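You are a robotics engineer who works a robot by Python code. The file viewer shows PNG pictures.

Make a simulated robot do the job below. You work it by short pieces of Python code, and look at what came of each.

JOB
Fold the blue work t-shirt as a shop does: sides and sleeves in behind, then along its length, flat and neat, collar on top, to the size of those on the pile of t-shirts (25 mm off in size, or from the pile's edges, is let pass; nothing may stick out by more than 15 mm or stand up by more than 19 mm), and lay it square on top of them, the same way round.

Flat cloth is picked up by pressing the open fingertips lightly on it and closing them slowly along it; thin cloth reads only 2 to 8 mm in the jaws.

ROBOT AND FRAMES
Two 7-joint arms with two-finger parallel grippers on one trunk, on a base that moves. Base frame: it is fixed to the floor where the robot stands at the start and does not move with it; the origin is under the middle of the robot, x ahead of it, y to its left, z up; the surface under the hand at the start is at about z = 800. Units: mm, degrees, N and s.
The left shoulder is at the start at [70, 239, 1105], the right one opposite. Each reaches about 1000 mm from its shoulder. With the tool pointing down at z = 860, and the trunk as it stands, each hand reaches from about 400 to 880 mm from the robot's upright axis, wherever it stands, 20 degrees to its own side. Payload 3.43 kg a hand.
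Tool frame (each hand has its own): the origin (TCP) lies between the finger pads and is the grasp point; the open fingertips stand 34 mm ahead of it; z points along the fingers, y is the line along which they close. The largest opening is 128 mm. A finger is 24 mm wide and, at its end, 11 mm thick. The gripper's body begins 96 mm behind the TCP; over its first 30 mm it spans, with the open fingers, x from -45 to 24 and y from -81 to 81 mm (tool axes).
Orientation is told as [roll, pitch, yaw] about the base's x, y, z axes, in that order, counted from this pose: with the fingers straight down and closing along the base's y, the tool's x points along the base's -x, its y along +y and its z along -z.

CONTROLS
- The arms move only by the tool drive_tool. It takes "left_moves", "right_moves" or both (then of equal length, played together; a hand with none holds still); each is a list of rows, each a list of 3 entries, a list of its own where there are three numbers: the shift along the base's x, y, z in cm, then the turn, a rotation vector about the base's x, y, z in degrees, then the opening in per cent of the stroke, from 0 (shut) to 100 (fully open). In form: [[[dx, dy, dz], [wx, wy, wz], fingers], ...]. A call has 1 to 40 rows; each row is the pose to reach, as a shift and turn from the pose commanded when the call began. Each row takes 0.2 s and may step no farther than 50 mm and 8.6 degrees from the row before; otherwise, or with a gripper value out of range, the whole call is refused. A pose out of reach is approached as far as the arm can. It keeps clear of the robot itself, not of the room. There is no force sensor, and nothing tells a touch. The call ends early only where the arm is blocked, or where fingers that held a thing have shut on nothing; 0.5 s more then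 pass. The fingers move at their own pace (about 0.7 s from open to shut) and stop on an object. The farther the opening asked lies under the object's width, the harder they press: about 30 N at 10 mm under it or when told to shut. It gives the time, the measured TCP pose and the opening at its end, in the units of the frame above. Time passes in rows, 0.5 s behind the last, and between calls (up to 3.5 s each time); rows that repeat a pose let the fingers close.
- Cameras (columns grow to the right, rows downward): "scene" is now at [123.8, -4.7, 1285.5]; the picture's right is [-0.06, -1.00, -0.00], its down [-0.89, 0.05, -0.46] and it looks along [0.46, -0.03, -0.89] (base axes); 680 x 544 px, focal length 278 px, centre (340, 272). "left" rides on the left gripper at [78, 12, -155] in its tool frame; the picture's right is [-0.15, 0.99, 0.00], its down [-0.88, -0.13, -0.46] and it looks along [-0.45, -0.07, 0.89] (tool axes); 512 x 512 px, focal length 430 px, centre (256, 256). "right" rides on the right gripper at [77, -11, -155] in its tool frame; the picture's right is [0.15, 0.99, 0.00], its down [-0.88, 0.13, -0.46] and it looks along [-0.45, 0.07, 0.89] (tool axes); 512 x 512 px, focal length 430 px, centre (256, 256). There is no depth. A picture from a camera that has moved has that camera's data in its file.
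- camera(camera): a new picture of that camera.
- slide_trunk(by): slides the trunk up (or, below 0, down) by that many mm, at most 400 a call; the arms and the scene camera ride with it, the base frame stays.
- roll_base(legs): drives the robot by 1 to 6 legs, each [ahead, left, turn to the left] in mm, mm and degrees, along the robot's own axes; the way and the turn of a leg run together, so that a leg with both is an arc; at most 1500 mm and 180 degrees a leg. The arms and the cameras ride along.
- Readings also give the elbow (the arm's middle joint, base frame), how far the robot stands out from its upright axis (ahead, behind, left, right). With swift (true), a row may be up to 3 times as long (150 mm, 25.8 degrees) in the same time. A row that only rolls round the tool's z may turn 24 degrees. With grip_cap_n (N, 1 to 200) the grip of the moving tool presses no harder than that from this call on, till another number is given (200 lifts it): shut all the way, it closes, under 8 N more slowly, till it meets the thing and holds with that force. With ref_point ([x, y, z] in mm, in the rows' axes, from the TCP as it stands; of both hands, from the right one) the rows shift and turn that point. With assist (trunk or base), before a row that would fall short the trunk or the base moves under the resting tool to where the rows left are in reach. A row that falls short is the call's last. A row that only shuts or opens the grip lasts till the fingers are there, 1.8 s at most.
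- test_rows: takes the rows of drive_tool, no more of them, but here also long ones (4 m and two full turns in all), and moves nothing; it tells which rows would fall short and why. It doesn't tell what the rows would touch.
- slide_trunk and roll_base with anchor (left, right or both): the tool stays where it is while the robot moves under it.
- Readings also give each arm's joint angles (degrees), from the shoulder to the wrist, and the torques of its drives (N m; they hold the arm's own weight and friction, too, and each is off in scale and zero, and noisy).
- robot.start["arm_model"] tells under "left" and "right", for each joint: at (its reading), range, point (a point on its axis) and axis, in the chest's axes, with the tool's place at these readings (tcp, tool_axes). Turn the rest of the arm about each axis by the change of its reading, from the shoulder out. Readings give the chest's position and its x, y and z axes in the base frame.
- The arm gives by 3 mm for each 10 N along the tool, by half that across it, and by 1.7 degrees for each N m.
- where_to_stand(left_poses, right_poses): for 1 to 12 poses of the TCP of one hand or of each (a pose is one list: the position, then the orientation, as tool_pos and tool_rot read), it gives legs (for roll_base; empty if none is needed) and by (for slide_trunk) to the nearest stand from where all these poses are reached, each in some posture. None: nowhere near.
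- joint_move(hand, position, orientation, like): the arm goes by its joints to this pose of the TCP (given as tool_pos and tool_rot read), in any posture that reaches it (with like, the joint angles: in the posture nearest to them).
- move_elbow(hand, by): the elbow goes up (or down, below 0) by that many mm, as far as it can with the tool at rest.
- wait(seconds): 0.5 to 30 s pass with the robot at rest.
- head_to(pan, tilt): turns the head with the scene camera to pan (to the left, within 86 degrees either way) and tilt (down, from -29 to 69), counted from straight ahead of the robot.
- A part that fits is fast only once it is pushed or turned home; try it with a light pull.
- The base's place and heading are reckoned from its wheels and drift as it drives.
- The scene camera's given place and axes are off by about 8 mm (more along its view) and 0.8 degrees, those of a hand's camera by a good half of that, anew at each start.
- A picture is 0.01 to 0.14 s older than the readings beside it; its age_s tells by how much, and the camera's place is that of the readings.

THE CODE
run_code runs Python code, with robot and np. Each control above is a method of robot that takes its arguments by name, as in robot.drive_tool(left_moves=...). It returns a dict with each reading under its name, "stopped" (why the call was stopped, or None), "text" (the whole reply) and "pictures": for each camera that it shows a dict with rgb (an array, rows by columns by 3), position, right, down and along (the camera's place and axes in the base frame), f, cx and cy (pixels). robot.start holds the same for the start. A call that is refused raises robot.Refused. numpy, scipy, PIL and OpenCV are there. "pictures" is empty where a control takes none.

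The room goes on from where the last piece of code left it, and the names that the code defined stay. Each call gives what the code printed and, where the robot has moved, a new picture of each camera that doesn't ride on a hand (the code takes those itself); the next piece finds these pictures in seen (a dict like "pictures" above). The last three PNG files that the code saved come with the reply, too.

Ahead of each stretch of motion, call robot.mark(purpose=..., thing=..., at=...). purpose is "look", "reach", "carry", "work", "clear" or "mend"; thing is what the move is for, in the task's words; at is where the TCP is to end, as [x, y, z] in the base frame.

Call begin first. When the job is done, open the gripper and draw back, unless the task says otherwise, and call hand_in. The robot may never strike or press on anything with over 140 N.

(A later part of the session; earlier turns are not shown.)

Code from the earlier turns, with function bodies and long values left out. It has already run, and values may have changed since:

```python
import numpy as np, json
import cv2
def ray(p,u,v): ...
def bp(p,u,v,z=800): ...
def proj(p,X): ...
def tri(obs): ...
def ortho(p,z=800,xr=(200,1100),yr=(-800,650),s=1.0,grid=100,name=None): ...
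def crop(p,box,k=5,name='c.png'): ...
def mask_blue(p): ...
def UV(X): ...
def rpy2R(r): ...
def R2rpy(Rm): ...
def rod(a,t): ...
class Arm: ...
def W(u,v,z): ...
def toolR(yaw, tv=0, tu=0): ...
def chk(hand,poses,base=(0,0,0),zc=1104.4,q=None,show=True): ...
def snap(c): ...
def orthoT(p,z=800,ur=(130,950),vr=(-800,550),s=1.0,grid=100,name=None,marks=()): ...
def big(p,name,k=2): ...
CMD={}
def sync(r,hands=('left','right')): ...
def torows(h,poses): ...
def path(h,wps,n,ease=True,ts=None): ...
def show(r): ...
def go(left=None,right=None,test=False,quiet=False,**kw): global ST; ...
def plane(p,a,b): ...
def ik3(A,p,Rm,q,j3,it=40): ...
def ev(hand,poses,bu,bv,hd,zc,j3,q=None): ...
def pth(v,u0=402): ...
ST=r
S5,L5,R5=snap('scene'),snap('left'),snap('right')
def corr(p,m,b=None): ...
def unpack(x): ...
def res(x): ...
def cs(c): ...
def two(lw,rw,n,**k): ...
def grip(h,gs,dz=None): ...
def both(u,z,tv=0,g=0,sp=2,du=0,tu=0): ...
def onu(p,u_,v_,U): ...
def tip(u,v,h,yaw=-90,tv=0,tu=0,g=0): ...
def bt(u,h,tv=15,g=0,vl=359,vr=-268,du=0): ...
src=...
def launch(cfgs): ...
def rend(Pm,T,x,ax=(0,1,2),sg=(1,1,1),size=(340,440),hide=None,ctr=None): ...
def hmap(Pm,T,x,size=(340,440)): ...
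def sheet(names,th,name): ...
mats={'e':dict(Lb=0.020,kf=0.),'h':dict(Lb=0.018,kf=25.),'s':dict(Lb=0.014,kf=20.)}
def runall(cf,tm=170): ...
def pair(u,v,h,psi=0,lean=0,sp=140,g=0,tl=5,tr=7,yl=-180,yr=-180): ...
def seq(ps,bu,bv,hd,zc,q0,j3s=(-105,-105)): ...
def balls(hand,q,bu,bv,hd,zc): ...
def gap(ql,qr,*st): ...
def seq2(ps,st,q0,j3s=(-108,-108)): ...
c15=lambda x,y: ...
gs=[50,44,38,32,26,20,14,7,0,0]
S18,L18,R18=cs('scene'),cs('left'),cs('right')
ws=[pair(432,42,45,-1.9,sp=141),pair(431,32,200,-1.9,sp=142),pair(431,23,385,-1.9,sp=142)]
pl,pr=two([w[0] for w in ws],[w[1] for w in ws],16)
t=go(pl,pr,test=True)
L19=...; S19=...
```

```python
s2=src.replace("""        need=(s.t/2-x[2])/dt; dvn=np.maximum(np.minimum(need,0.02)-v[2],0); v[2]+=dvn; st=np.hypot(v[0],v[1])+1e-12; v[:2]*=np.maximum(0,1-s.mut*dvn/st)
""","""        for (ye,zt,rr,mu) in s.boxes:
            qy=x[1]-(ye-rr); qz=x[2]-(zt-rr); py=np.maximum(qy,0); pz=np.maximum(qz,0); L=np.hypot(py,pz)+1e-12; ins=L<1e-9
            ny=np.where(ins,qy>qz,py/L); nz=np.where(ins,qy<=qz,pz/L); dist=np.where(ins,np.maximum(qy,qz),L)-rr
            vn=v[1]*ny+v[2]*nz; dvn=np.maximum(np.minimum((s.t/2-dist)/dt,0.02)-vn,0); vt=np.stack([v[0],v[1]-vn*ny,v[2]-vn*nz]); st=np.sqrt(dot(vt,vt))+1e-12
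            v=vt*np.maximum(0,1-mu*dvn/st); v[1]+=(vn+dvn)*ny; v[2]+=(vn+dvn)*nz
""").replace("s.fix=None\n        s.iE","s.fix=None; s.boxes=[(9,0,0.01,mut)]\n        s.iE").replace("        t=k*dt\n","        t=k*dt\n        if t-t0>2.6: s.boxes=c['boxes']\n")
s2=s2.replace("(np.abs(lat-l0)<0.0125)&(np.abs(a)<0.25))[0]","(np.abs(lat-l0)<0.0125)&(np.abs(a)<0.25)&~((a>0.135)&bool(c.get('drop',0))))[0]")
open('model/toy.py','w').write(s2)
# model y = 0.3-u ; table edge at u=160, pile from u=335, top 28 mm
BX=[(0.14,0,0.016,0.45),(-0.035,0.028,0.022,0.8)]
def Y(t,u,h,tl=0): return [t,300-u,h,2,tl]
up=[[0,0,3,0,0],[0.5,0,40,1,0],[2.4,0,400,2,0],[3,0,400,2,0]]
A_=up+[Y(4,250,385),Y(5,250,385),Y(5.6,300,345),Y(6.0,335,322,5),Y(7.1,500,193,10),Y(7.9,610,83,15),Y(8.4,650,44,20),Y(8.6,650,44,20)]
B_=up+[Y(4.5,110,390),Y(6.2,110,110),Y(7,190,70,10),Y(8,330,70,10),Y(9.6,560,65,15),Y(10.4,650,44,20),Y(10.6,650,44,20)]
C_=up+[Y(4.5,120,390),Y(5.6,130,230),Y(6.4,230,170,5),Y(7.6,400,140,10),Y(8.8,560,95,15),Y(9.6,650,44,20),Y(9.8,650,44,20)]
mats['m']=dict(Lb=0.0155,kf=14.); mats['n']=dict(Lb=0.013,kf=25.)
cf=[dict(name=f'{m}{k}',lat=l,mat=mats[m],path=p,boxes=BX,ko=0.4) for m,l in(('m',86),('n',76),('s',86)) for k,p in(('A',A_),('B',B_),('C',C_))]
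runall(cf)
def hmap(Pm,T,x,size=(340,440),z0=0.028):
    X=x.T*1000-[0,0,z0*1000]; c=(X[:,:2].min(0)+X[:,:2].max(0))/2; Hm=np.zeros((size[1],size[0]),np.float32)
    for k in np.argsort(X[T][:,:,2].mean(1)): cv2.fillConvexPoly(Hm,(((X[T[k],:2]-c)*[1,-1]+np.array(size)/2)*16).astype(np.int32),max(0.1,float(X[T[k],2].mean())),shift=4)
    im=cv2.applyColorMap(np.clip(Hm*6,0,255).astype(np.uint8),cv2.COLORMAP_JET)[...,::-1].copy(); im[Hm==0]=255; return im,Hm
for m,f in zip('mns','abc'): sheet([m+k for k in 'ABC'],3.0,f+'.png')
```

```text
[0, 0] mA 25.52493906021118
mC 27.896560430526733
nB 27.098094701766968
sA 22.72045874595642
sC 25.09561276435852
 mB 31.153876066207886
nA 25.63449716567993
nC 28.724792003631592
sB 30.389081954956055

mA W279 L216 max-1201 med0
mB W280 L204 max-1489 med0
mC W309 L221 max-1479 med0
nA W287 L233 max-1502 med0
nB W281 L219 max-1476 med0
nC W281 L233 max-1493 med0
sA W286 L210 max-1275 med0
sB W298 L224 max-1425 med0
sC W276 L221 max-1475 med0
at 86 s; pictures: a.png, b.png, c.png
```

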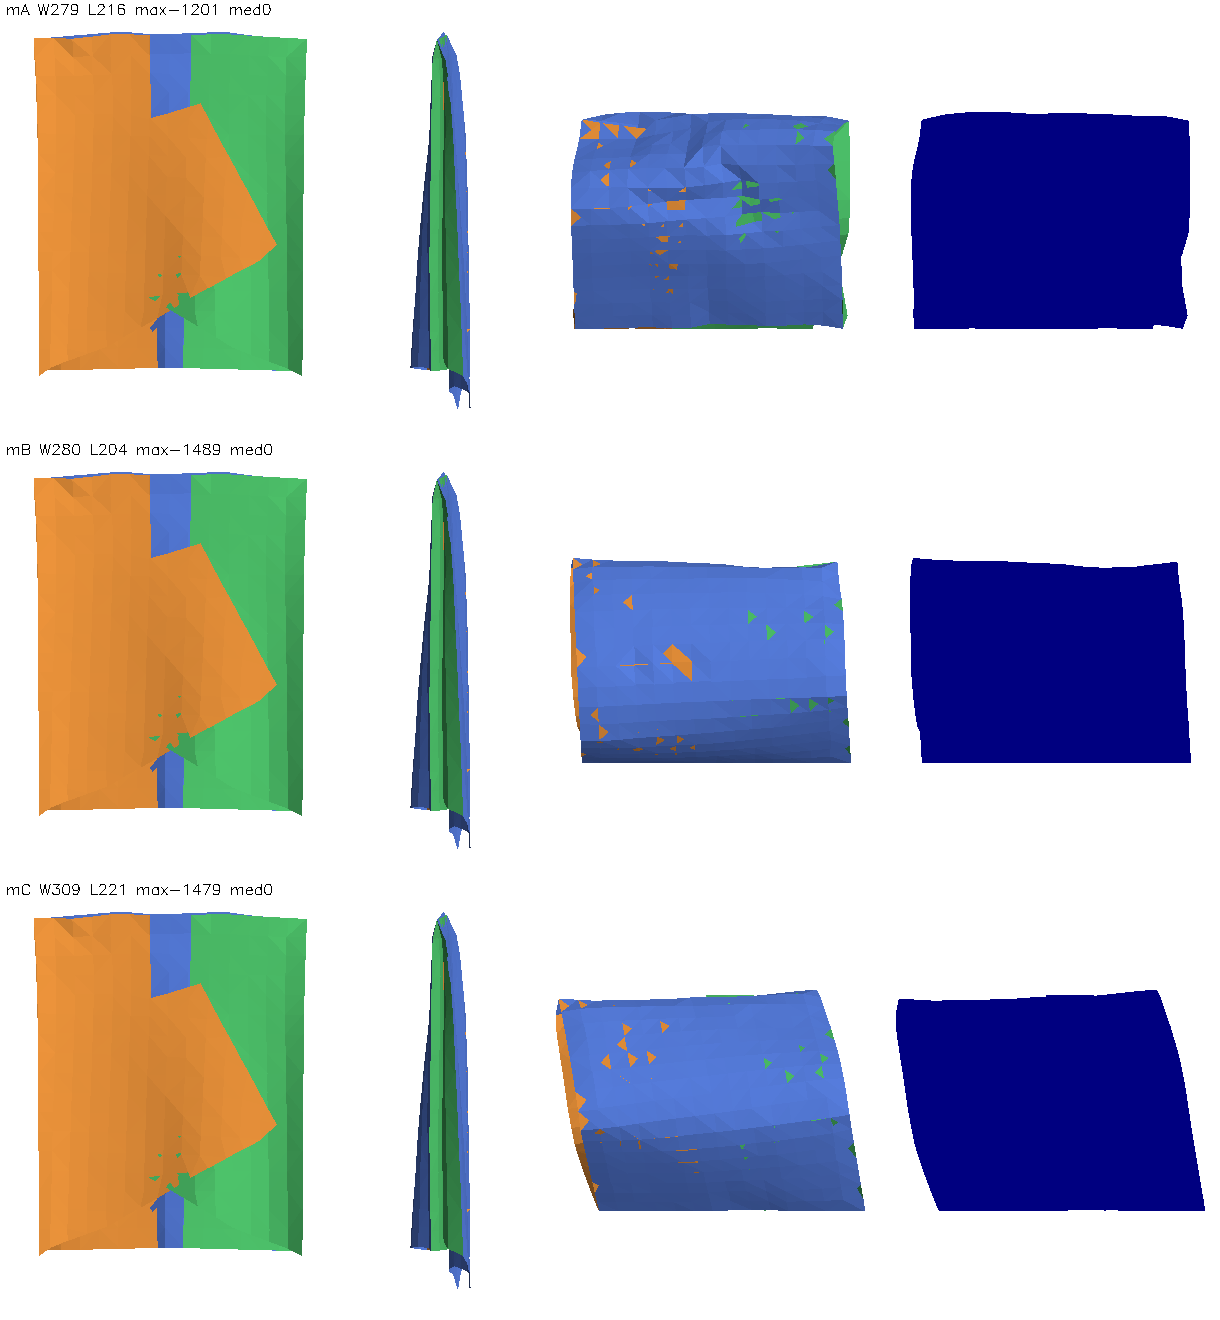

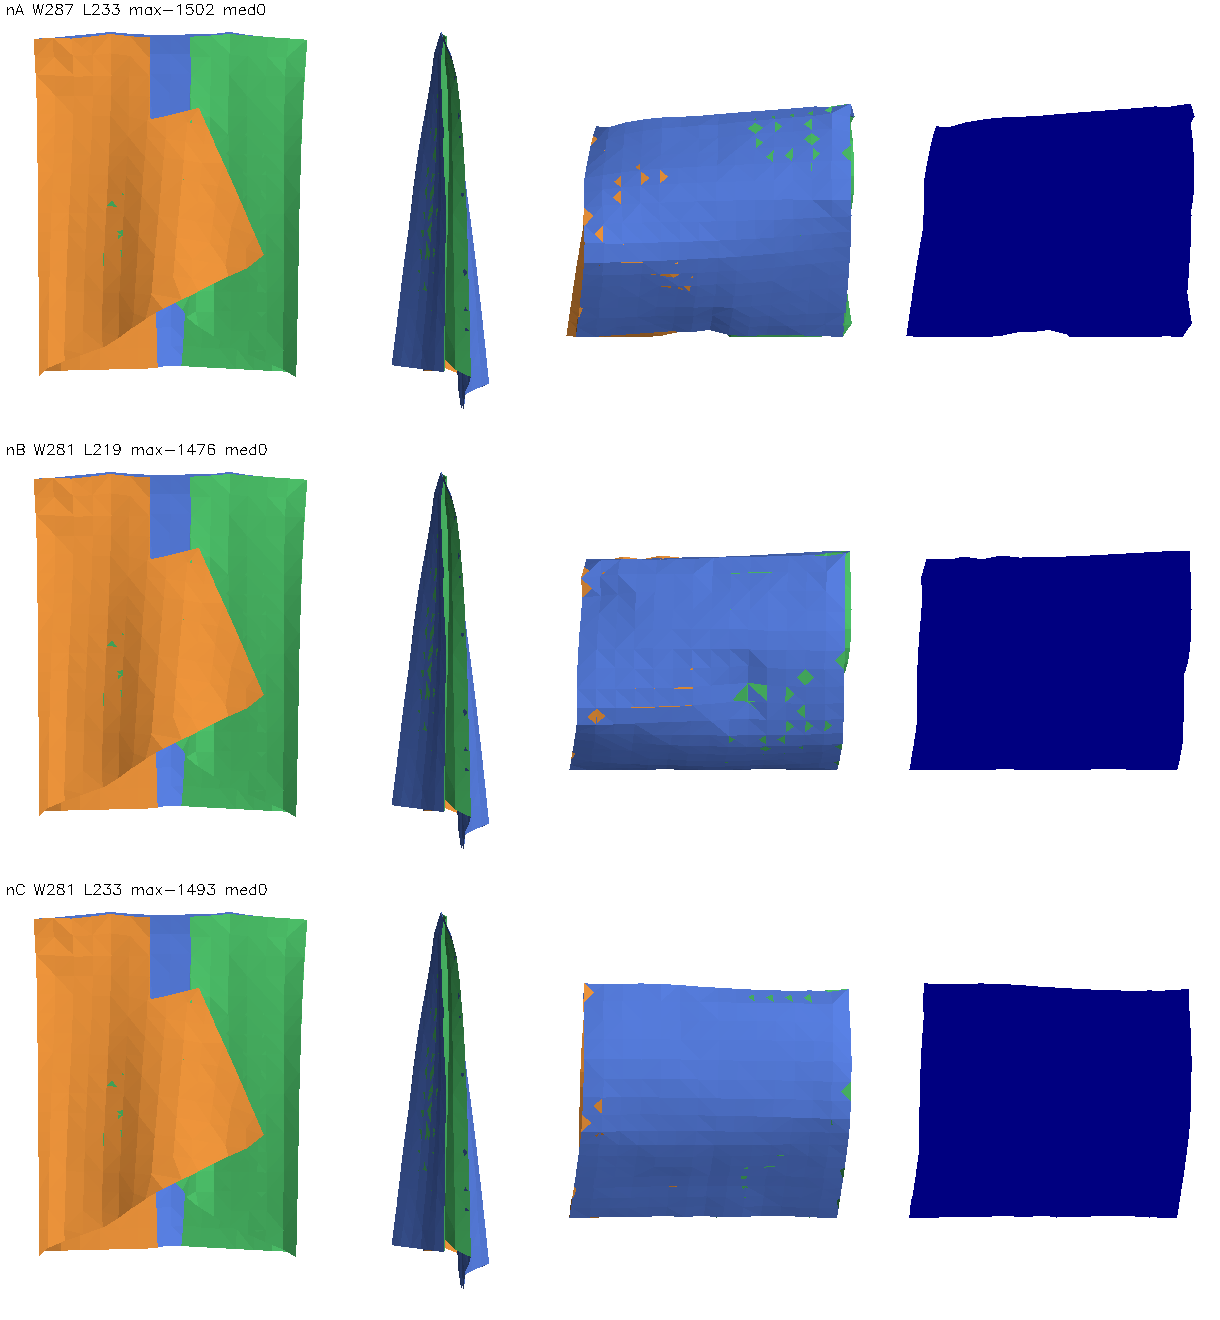

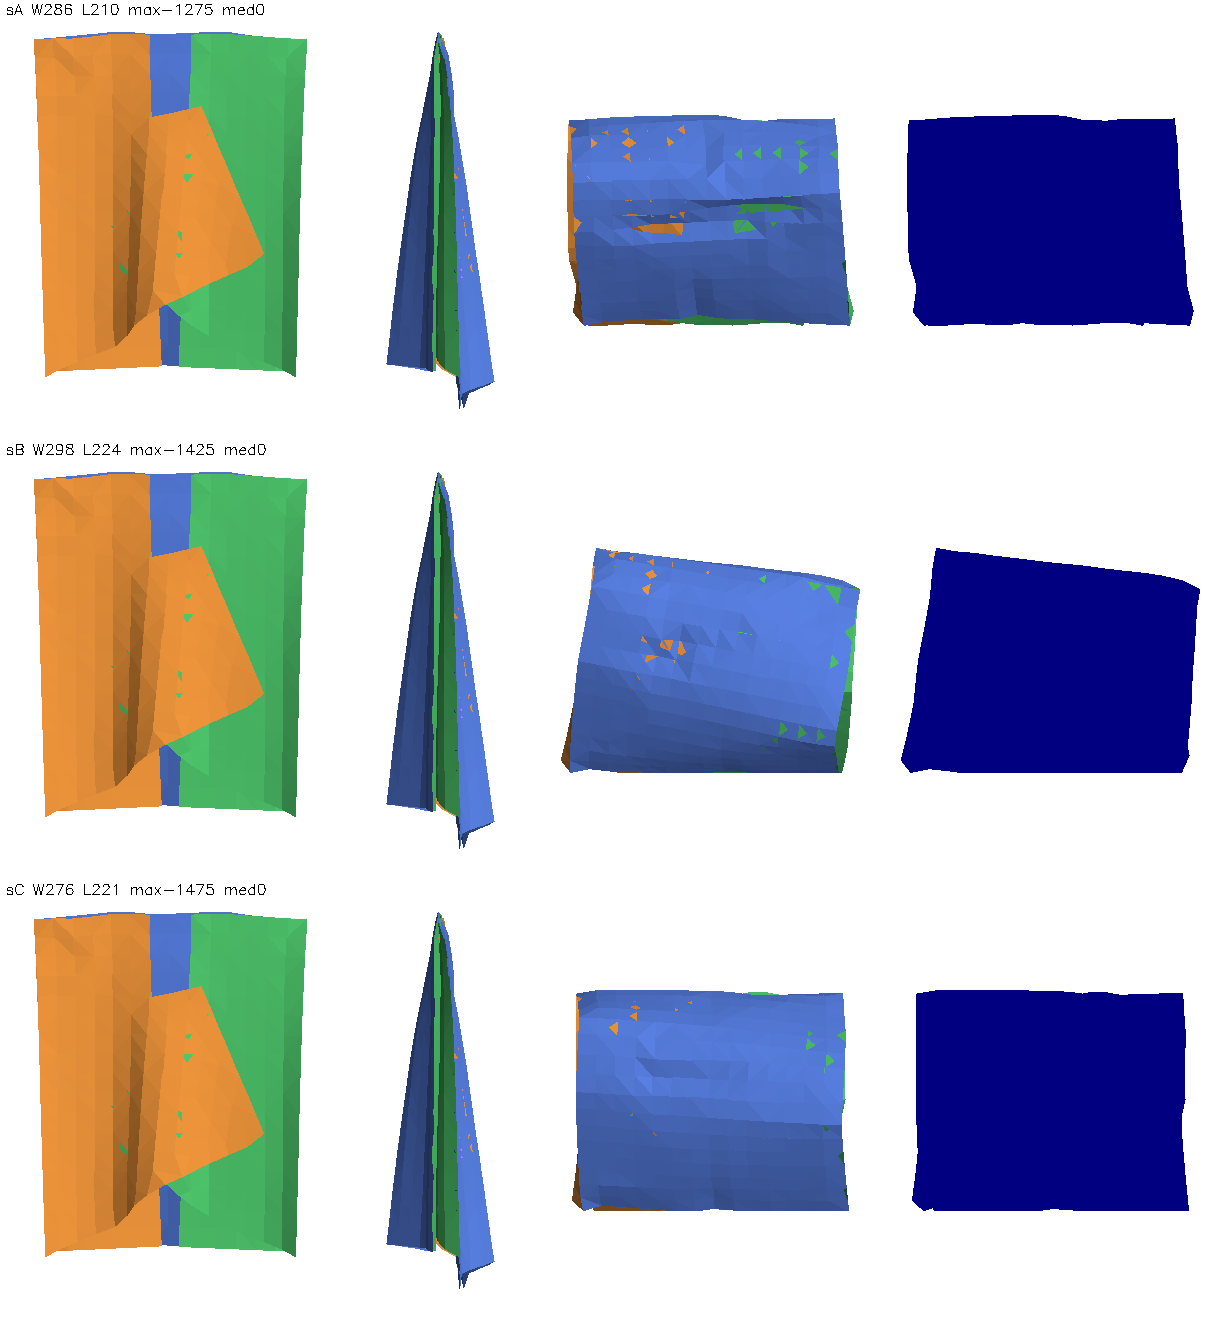

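```python
BX=[(0.471,0,0.016,0.45),(0.296,0.028,0.022,0.8)]
mats['o']=dict(Lb=0.012,kf=10.)
cf=[dict(name=f'{m}{k}',lat=l,mat=mats[m],path=p,boxes=BX,ko=0.4) for m,l in(('o',76),('n',86),('m',95)) for k,p in(('A',A_),('B',B_),('C',C_))]
runall(cf)
for m,f in zip('onm','abc'): sheet([m+k for k in 'ABC'],3.0,f+'.png')
```

```text
[0, 0] oA 23.06235098838806
oC 26.61258554458618
nB 27.304919719696045
mA 22.21543002128601
mC 26.659332513809204
 oB 29.246721029281616
nA 23.209506034851074
nC 26.312177658081055
mB 27.626920700073242

oA W268 L353 max61 med13
oB W268 L356 max61 med11
oC W269 L355 max61 med11
nA W277 L356 max62 med14
nB W277 L358 max53 med12
nC W278 L357 max59 med11
mA W269 L362 max77 med14
mB W270 L357 max45 med11
mC W269 L358 max43 med11
at 86 s; pictures: a.png, b.png, c.png
```

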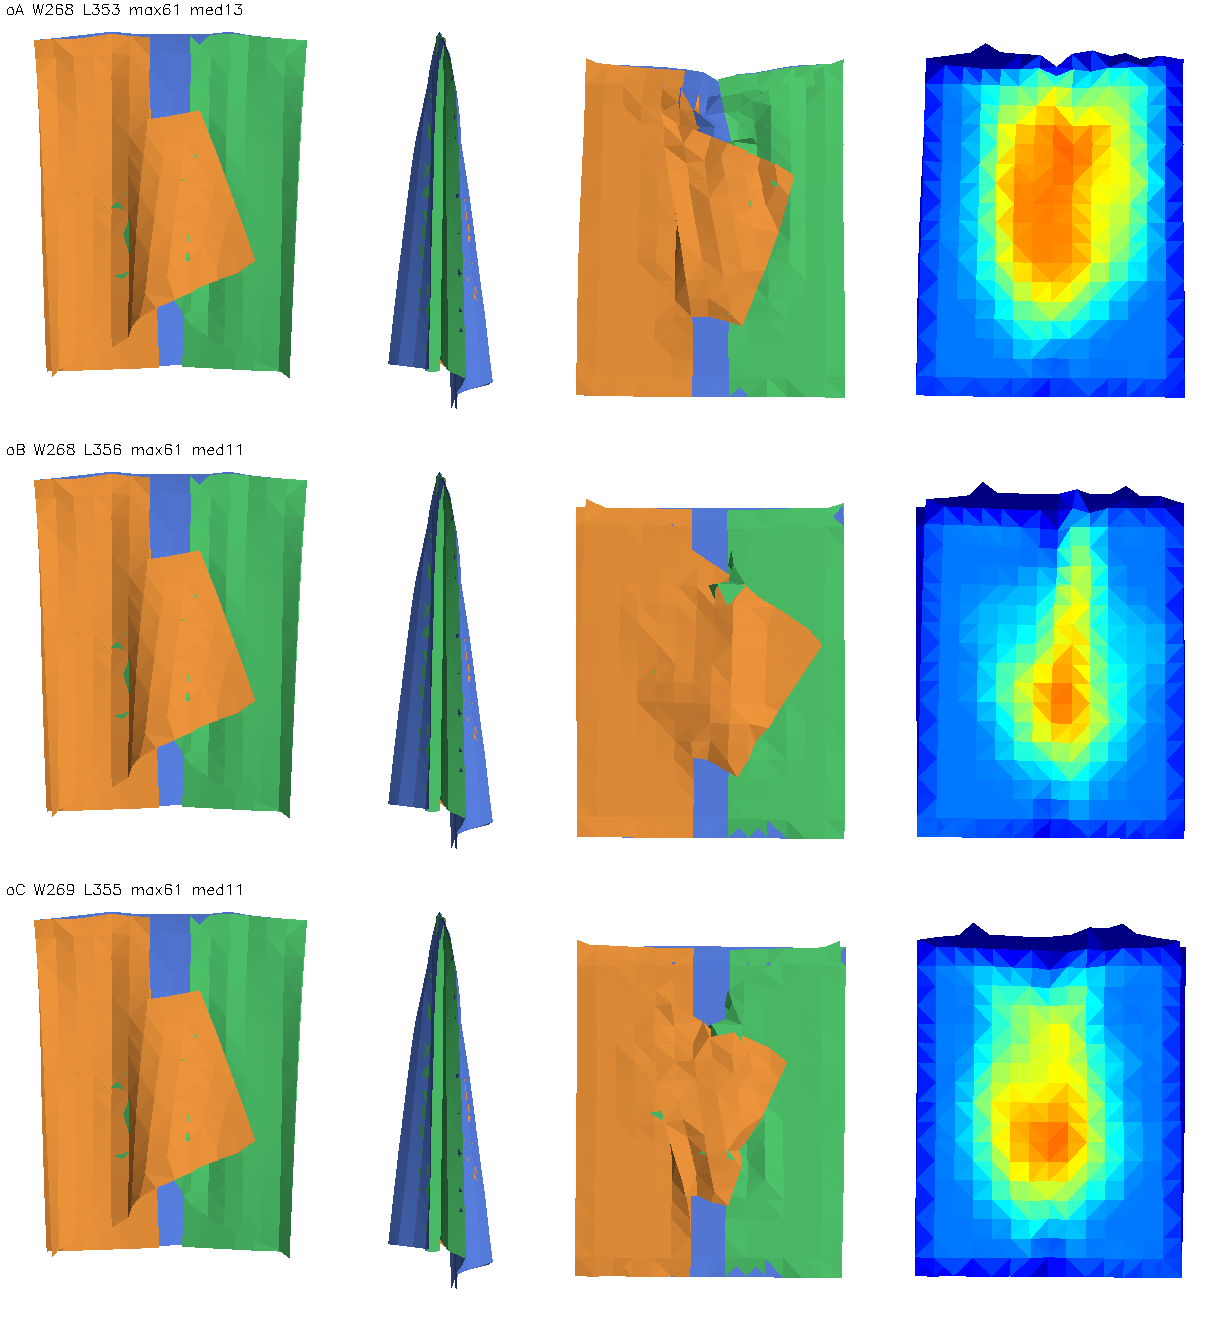

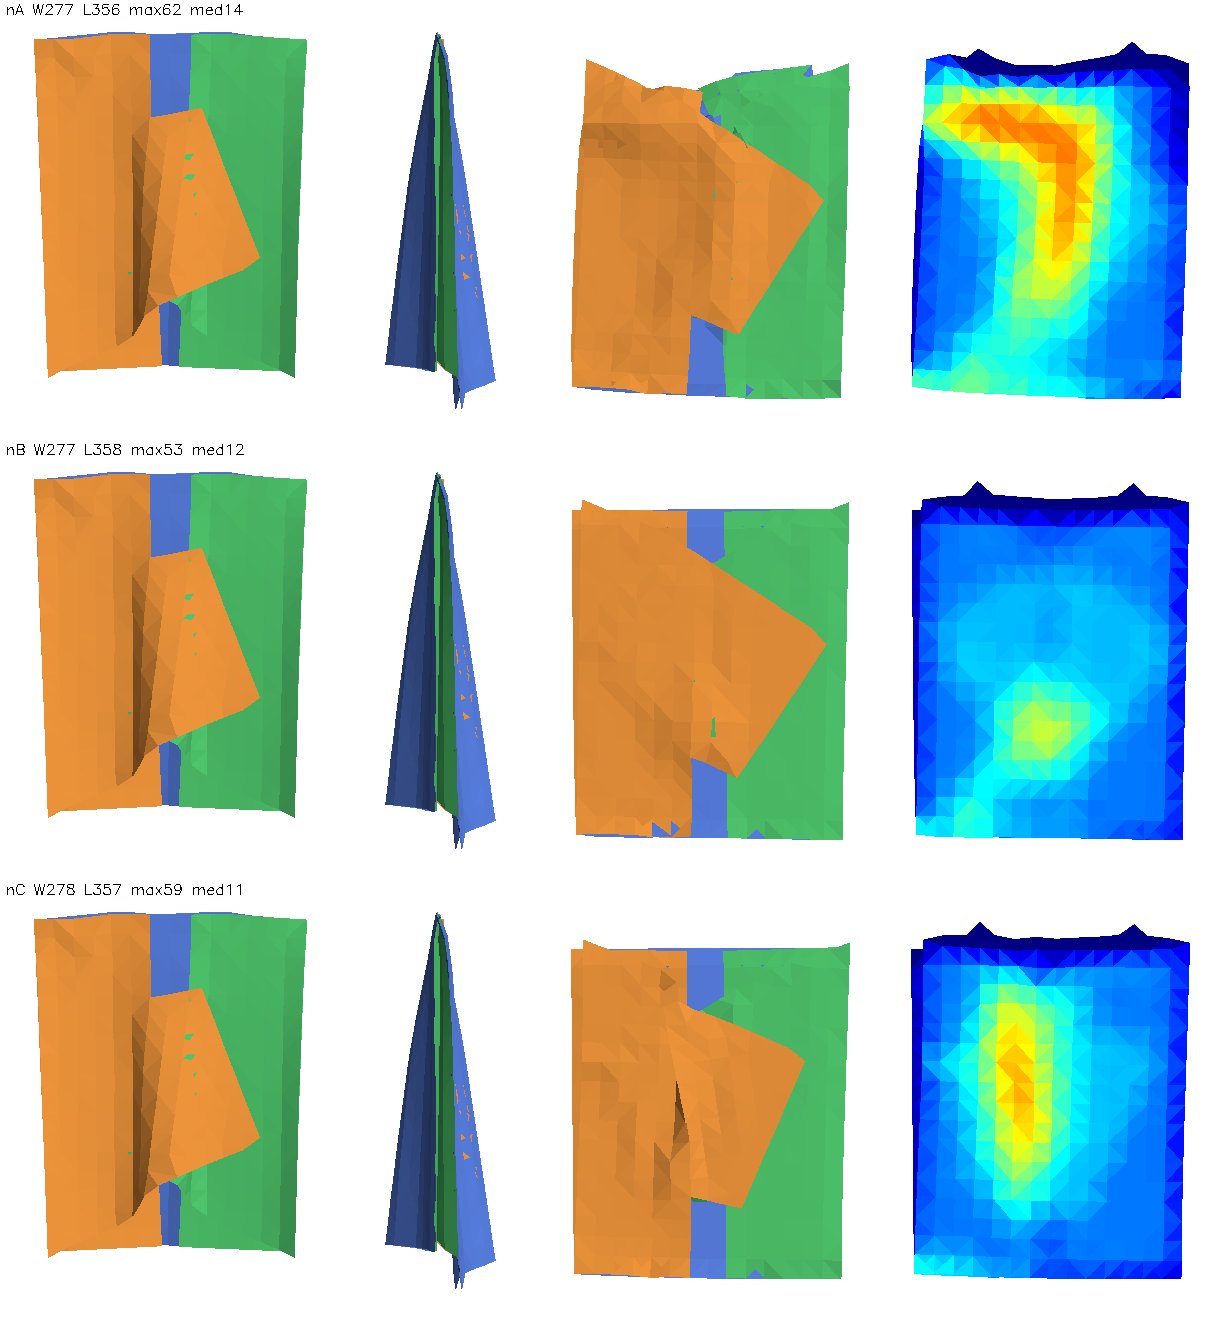

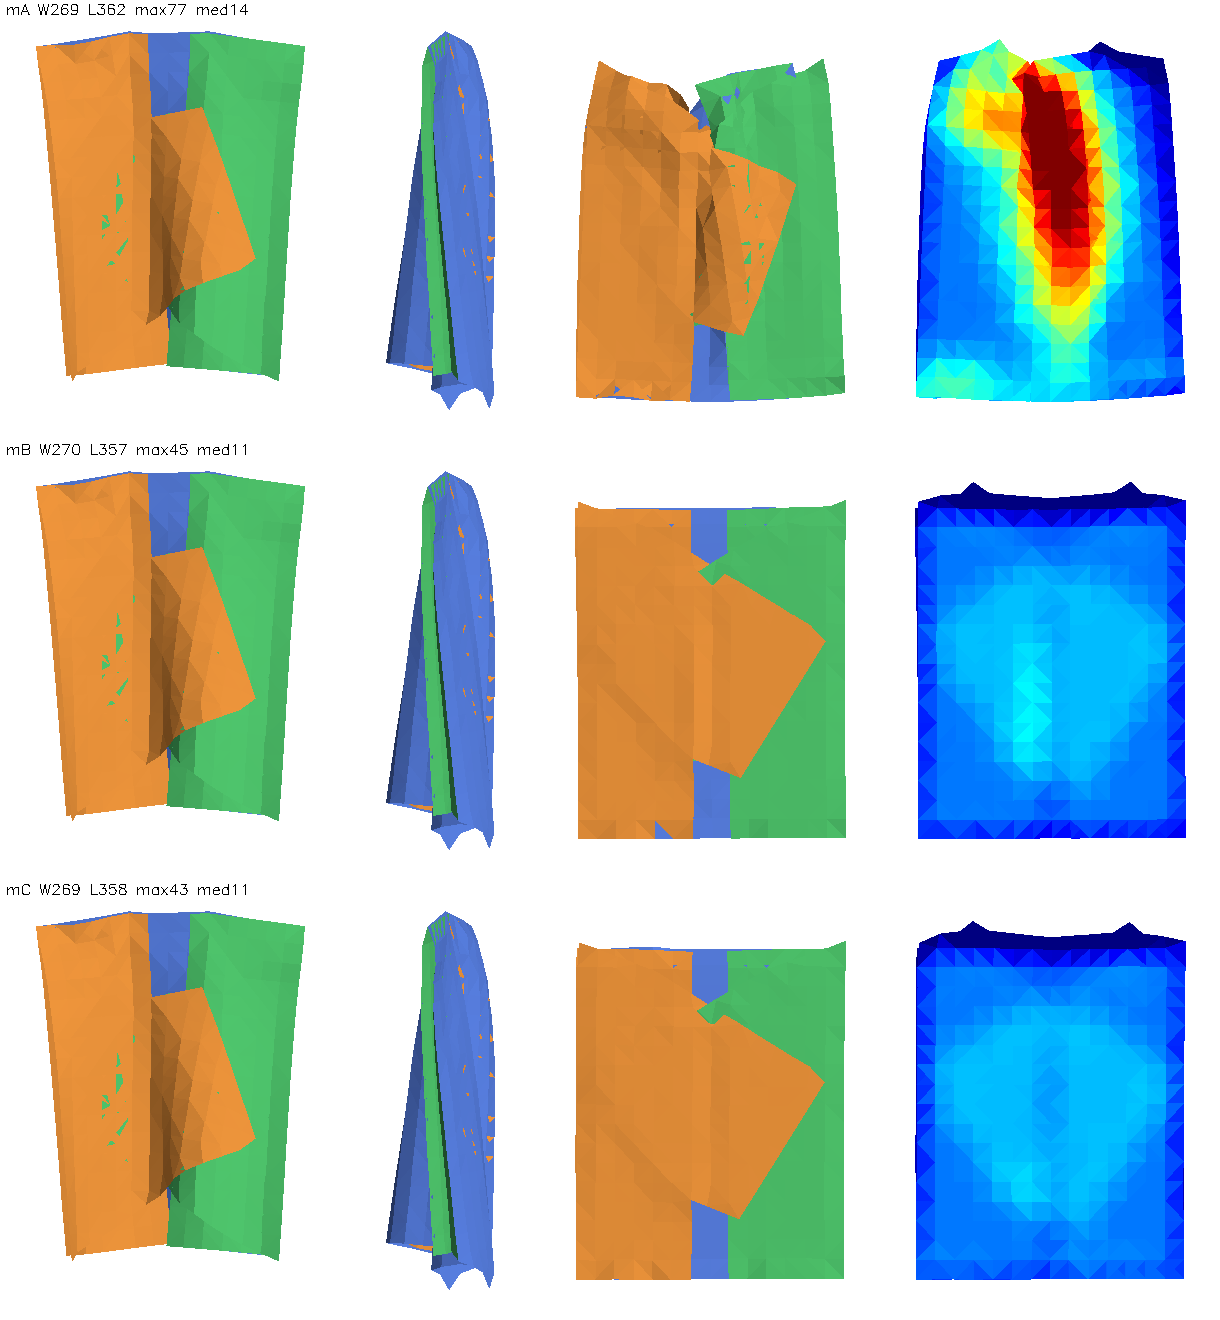

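```python
for px in[(475,425),(492,405),(188,460)]: print('leg',UV(bp(S5,*px,0)).round())
for px in[(305,446),(362,442),(397,477),(277,487)]: print('base top?',UV(bp(S5,*px,250)).round())
qn=[ST['left_joint angles'],ST['right_joint angles']]
P_=lambda u,v,h,psi=91.8,lean=0,**k: pair(u,v,h,psi,lean,sp=142,**k)
ps=[P_(431,23,385,-1.9),P_(410,-40,395,25),P_(360,-120,400,58,4),P_(285,-195,400,91.8,10),P_(285,-195,250,91.8,10),P_(285,-195,90,91.8,10)]
seq2(ps,(-98,-195,0,1324),qn,(-100,-95))
qq=[[100,30,-105,110,90,-85,0],[100,30,-105,110,-90,85,0]]
for bu,zc in((-50,1324),(-50,1220),(-30,1260)):
    print(bu,zc); seq2([P_(bu+383,-497,70,91.8,10),P_(520,-497,65,91.8,15),P_(645,-497,44,91.8,15),P_(645,-497,44,91.8,22),P_(675,-497,50,91.8,10)],(bu,-497,0,zc),qq)
```

```text
leg [ 216. -879.]
leg [ 296. -999.]
leg [193. 473.]
base top? [174. -80.]
base top? [ 168. -303.]
base top? [  47. -416.]
base top? [56. 22.]
   gap (29, 1, 4) L 0 21 6 279 R 0 10 2 -309
   gap (36, 5, 4) L 0 24 6 279 R 0 25 2 -416
   gap (36, 5, 4) L 0 28 6 266 R 0 23 4 -554
   gap (36, 5, 4) L 0 18 4 235 R 0 18 4 -634
   gap (36, 5, 4) L 0 14 4 235 R 0 14 4 -634
   gap (36, 5, 4) L 0 20 4 235 R 0 21 4 -634
-50 1324
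   gap (36, 5, 4) L 0 22 4 -76 R 0 22 4 -924
   gap (36, 5, 4) L 0 39 3 -135 R 0 39 3 -860
   gap (36, 5, 4) L 0 28 2 -251 R 0 27 2 -737
   gap (39, 5, 4) L 10 0 4 -316 R 16 5 4 -695
   gap (-102, 1, 1) L 324 0 2 -453 R 315 0 2 -540
-50 1220
   gap (36, 5, 4) L 0 15 4 -76 R 0 16 4 -925
   gap (36, 5, 4) L 0 39 3 -121 R 0 39 3 -874
   gap (36, 5, 4) L 0 33 2 -216 R 0 32 2 -775
   gap (36, 5, 4) L 0 23 6 -266 R 0 22 6 -718
   gap (36, 5, 4) L 0 32 2 -223 R 0 31 2 -768
-30 1260
   gap (36, 5, 4) L 0 17 4 -75 R 0 18 4 -925
   gap (36, 5, 4) L 0 39 3 -116 R 0 39 3 -879
   gap (36, 5, 4) L 0 34 2 -203 R 0 34 2 -789
   gap (36, 5, 4) L 0 28 6 -244 R 0 27 6 -743
   gap (36, 5, 4) L 0 34 2 -208 R 0 34 2 -784
at 86 s; pictures: none, as the robot has not moved
```

```python
psis=np.linspace(-1.9,91.8,9)[1:]; ws=[]
for i,ps_ in enumerate(psis):
    f=(i+1)/8; ws.append(P_(431+(285-431)*f**1.4,23+(-195-23)*f,385+12*min(1,2*f),ps_,10*f**1.5))
pl,pr=two([w[0] for w in ws],[w[1] for w in ws],22,ts=np.linspace(0,1,9))
print([round(np.linalg.norm(a[0]+34*a[1][:,2]-b[0]-34*b[1][:,2]),1) for a,b in zip(pl,pr)])
t=go(pl,pr,test=True)
if 'short' not in t['text']:
    robot.mark(purpose="carry",thing="folded blue work t-shirt to the pile",at=list(P_(648,-493,44,91.8,20)[0][0]))
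    r=go(pl,pr)
    S20,L20,R20=cs('scene'),cs('left'),cs('right'); big(S20,'s.png'); big(L20,'l.png'); big(R20,'r.png')
```

```text
[np.float64(142.0), np.float64(141.9), np.float64(141.9), np.float64(142.1), np.float64(142.1), np.float64(142.0), np.float64(142.0), np.float64(142.0), np.float64(142.0), np.float64(142.0), np.float64(142.0), np.float64(142.0), np.float64(142.0), np.float64(142.0), np.float64(142.0), np.float64(142.0), np.float64(142.0), np.float64(142.0), np.float64(142.0), np.float64(142.0), np.float64(142.0), np.float64(142.0)]
every row is in reach
t 91.9 stopped None stands out [540.0, 300.0, 500.0, 500.0] chest z 1325.1
left uvz [ 287.4 -122.6 1231.9] meas-cmd [-1.1 -1.8  1.5] rot [-9.9, -4.8, -98.0] grip 5.1 elbow [ 287.  226. 1545.] 
   q [125.7, 29.4, -107.0, 127.1, 126.7, -69.2, -1.9] tq [22.22, -1.0, 4.05, -3.63, 0.56, -0.49, 0.12]
right uvz [ 291.6 -271.5 1231.4] meas-cmd [-1.6 -1.6  1.2] rot [-10.1, 6.7, -100.1] grip 7.4 elbow [ 356. -616. 1351.] 
   q [91.9, 28.6, -66.9, 126.5, -65.1, 99.6, 11.8] tq [33.69, 0.07, 9.17, -2.85, 0.15, -0.11, -0.18]
at 92 s; pictures: scene, s.png, l.png, r.png
```

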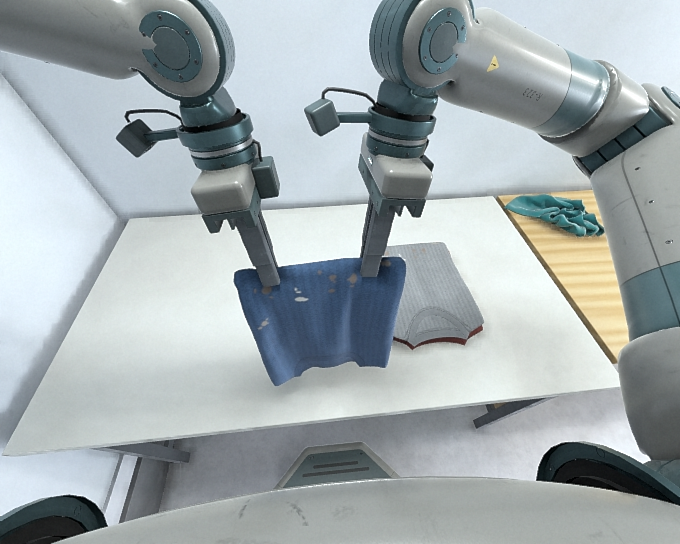

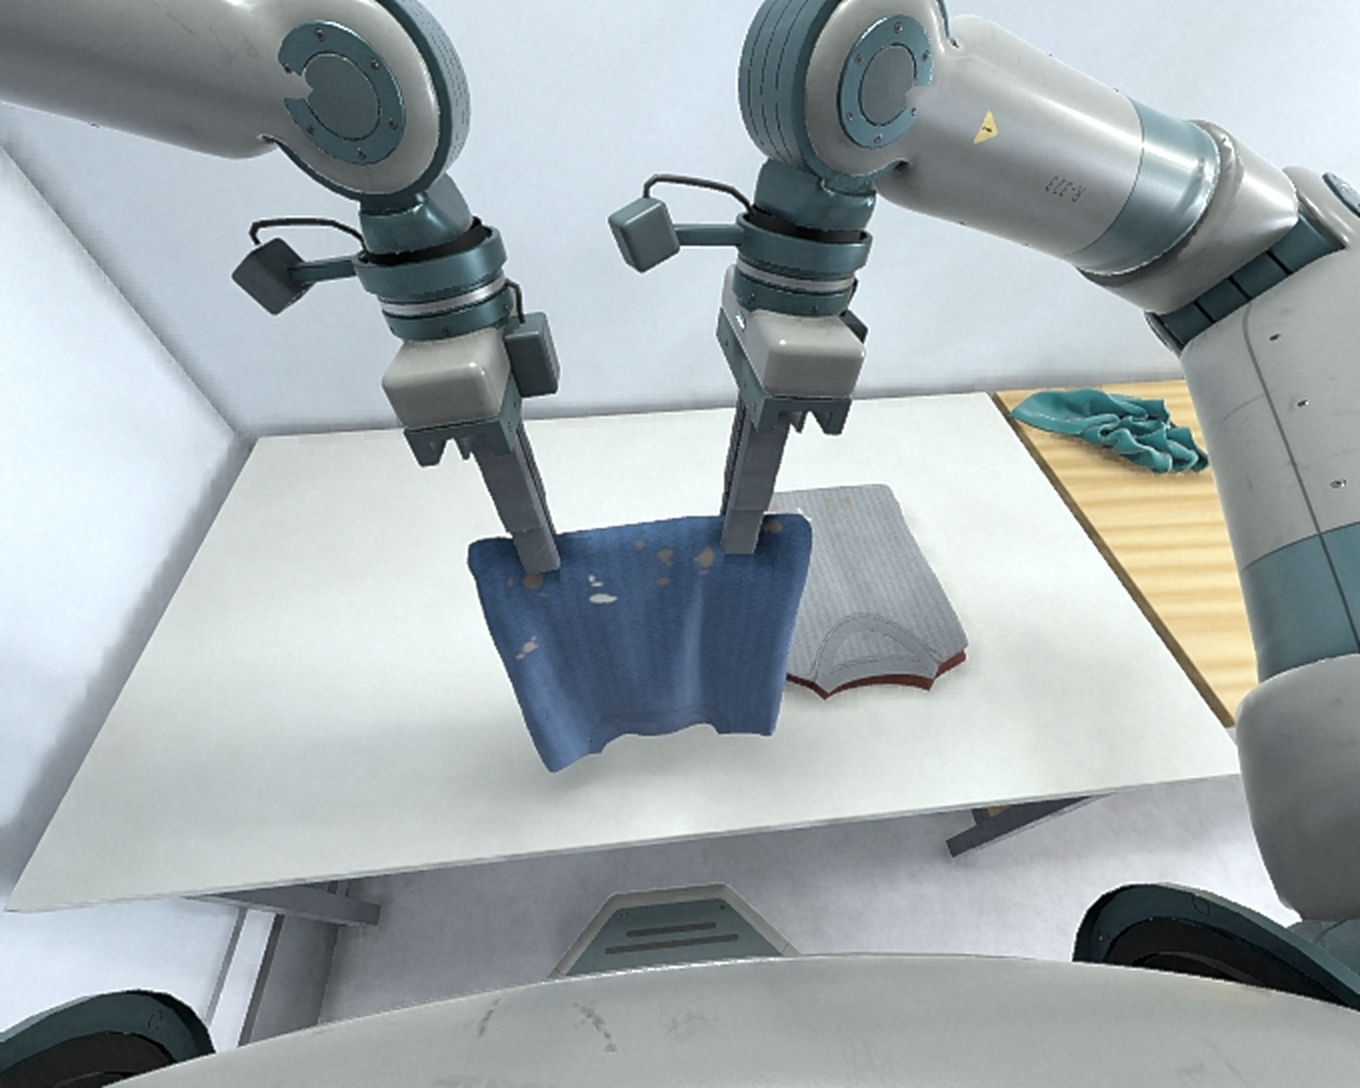

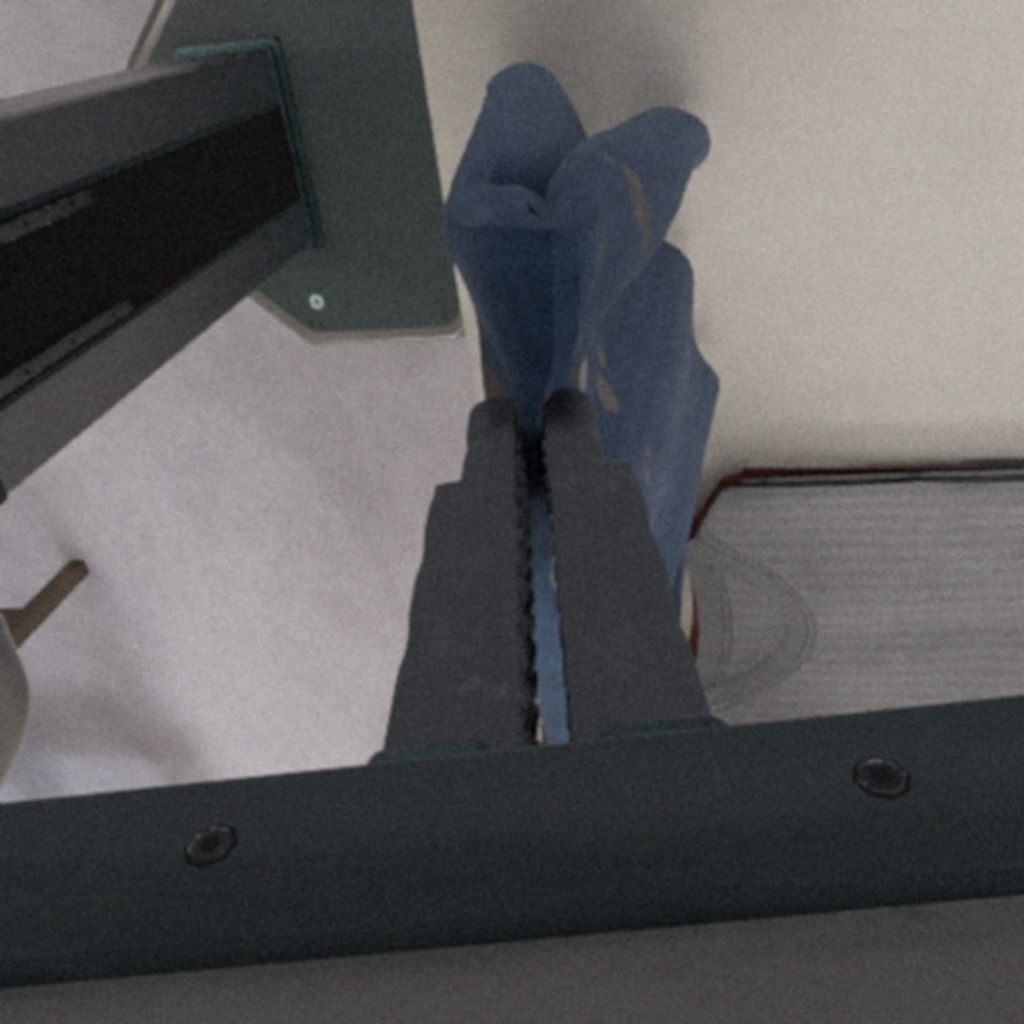

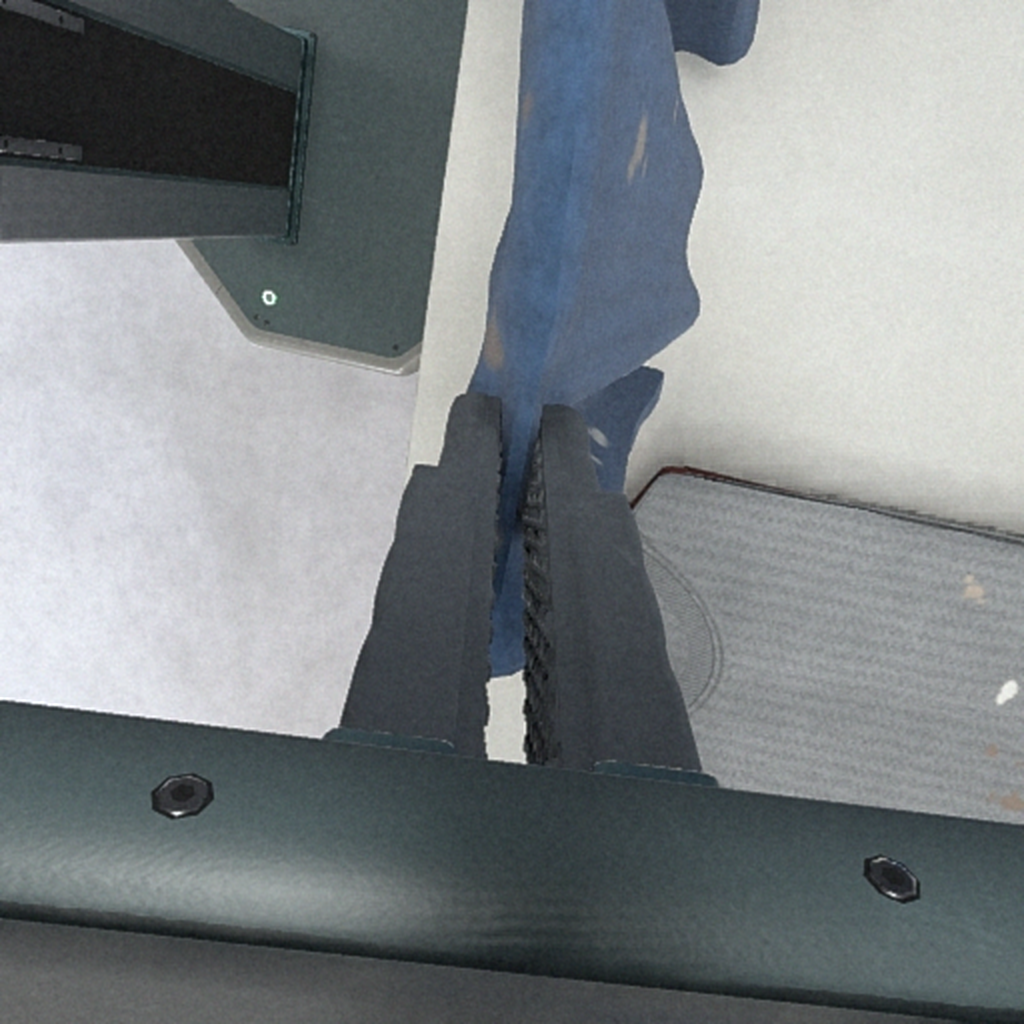

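```python
print('foot',UV(bp(L20,82/2,566/2,0)).round())
for z in(400,450,600,750): print(z,[UV(bp(L20,a/2,b/2,z)).round() for a,b in((0,615),(28,690),(0,785))],UV(bp(L20,10/2,630/2,z)).round())
print('base corners',[UV(bp(R20,a/2,b/2,250)).round() for a,b in((248,340),(405,374),(180,243))],[UV(bp(L20,a/2,b/2,250)).round() for a,b in((305,340),(460,332))])
orthoT(L20,z=0,ur=(-800,300),vr=(-1800,0),s=0.6,name='o.png'); orthoT(R20,z=0,ur=(-800,300),vr=(-1800,0),s=0.6,name='r.png')
crop(L20,(0,250,120,410),6,'c1.png')
```

```text
foot [-1014. -1062.]
400 [array([-832., -868.]), array([ -860., -1047.]), array([-1056., -1324.])] [-828. -902.]
450 [array([-773., -825.]), array([-800., -995.]), array([ -986., -1258.])] [-769. -857.]
600 [array([-596., -697.]), array([-619., -838.]), array([ -775., -1059.])] [-593. -723.]
750 [array([-420., -568.]), array([-438., -682.]), array([-564., -860.])] [-418. -589.]
base corners [array([-209., -465.]), array([  19., -465.]), array([-316., -353.])] [array([-223., -457.]), array([  12., -456.])]
at 92 s; pictures: o.png, r.png, c1.png
```

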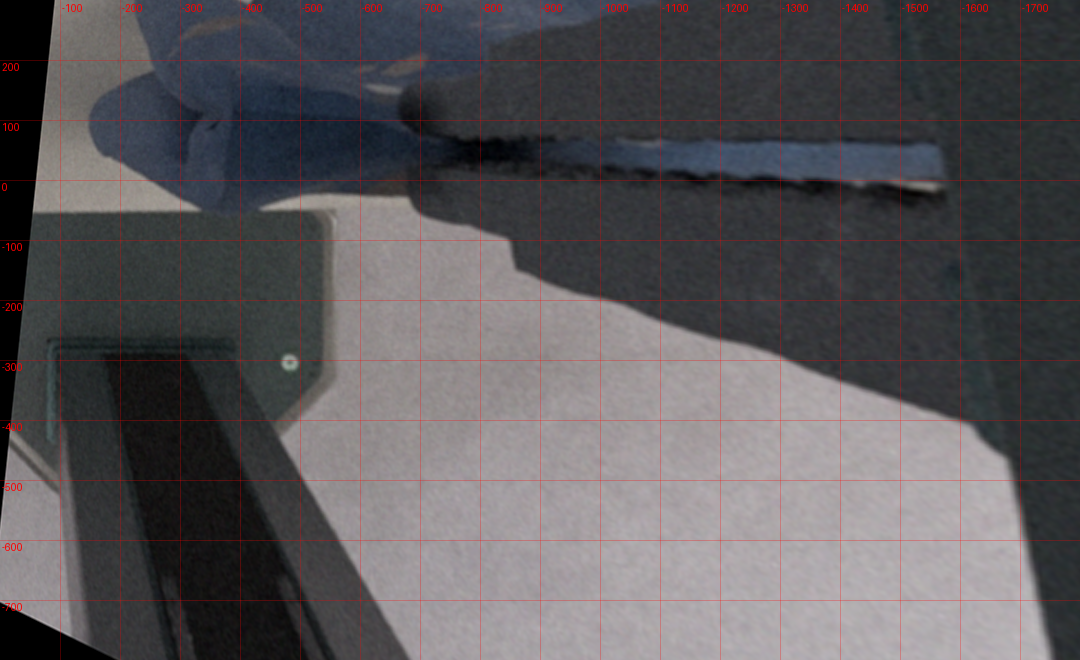

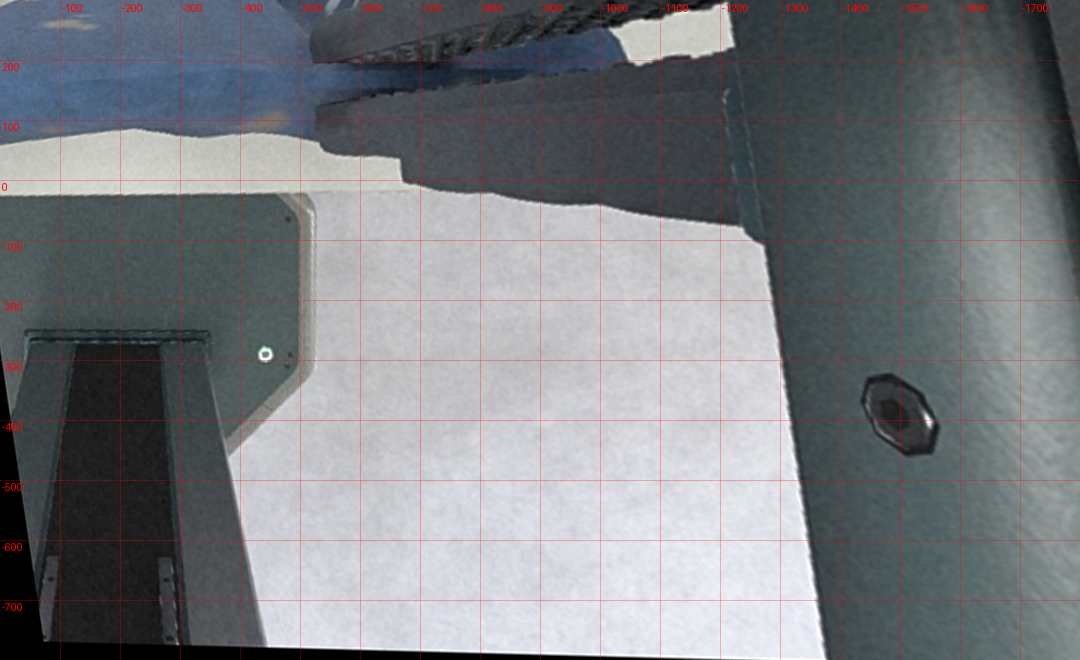

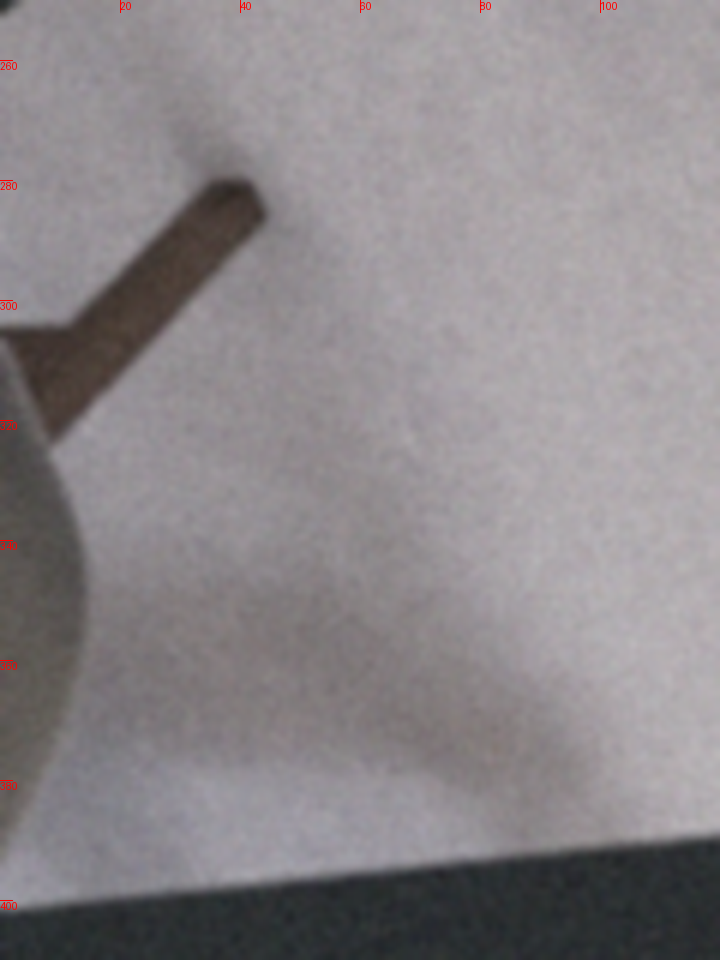

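```python
robot.mark(purpose="carry",thing="folded blue work t-shirt to the pile",at=list(P_(648,-493,44,91.8,20)[0][0]))
r=robot.roll_base(legs=[[-190,-311,0]]); ST=r; sync(r); show(r); print(r['robot x, y, heading'],UV(r['chest position']))
S21,L21,R21=cs('scene'),cs('left'),cs('right'); big(S21,'s.png'); big(L21,'l.png')
orthoT(S21,z=829,ur=(100,950),vr=(-1000,0),s=1.3,grid=50,name='o.png')
```

```text
t 95.5 stopped None stands out [540.0, 300.0, 500.0, 500.0] chest z 1325.1
left uvz [  93.1 -430.1 1231.8] meas-cmd [0. 0. 0.] rot [-9.9, -4.8, -97.7] grip 5.1 elbow [  91.  -83. 1545.] 
   q [125.7, 29.4, -107.0, 127.0, 126.7, -69.2, -2.0] tq [22.94, -0.99, 3.82, -3.98, 0.66, -0.24, 0.16]
right uvz [  98.4 -579.2 1230.9] meas-cmd [0. 0. 0.] rot [-10.1, 7.0, -99.8] grip 7.4 elbow [ 164. -925. 1350.] 
   q [91.7, 28.8, -66.8, 126.5, -65.2, 99.4, 11.6] tq [33.51, -0.23, 9.5, -2.13, 0.19, -0.14, -0.06]
[-387.7, -442.0, -10.1] [-292.42501458 -507.30278025]
at 97 s; pictures: scene, s.png, l.png, o.png
```

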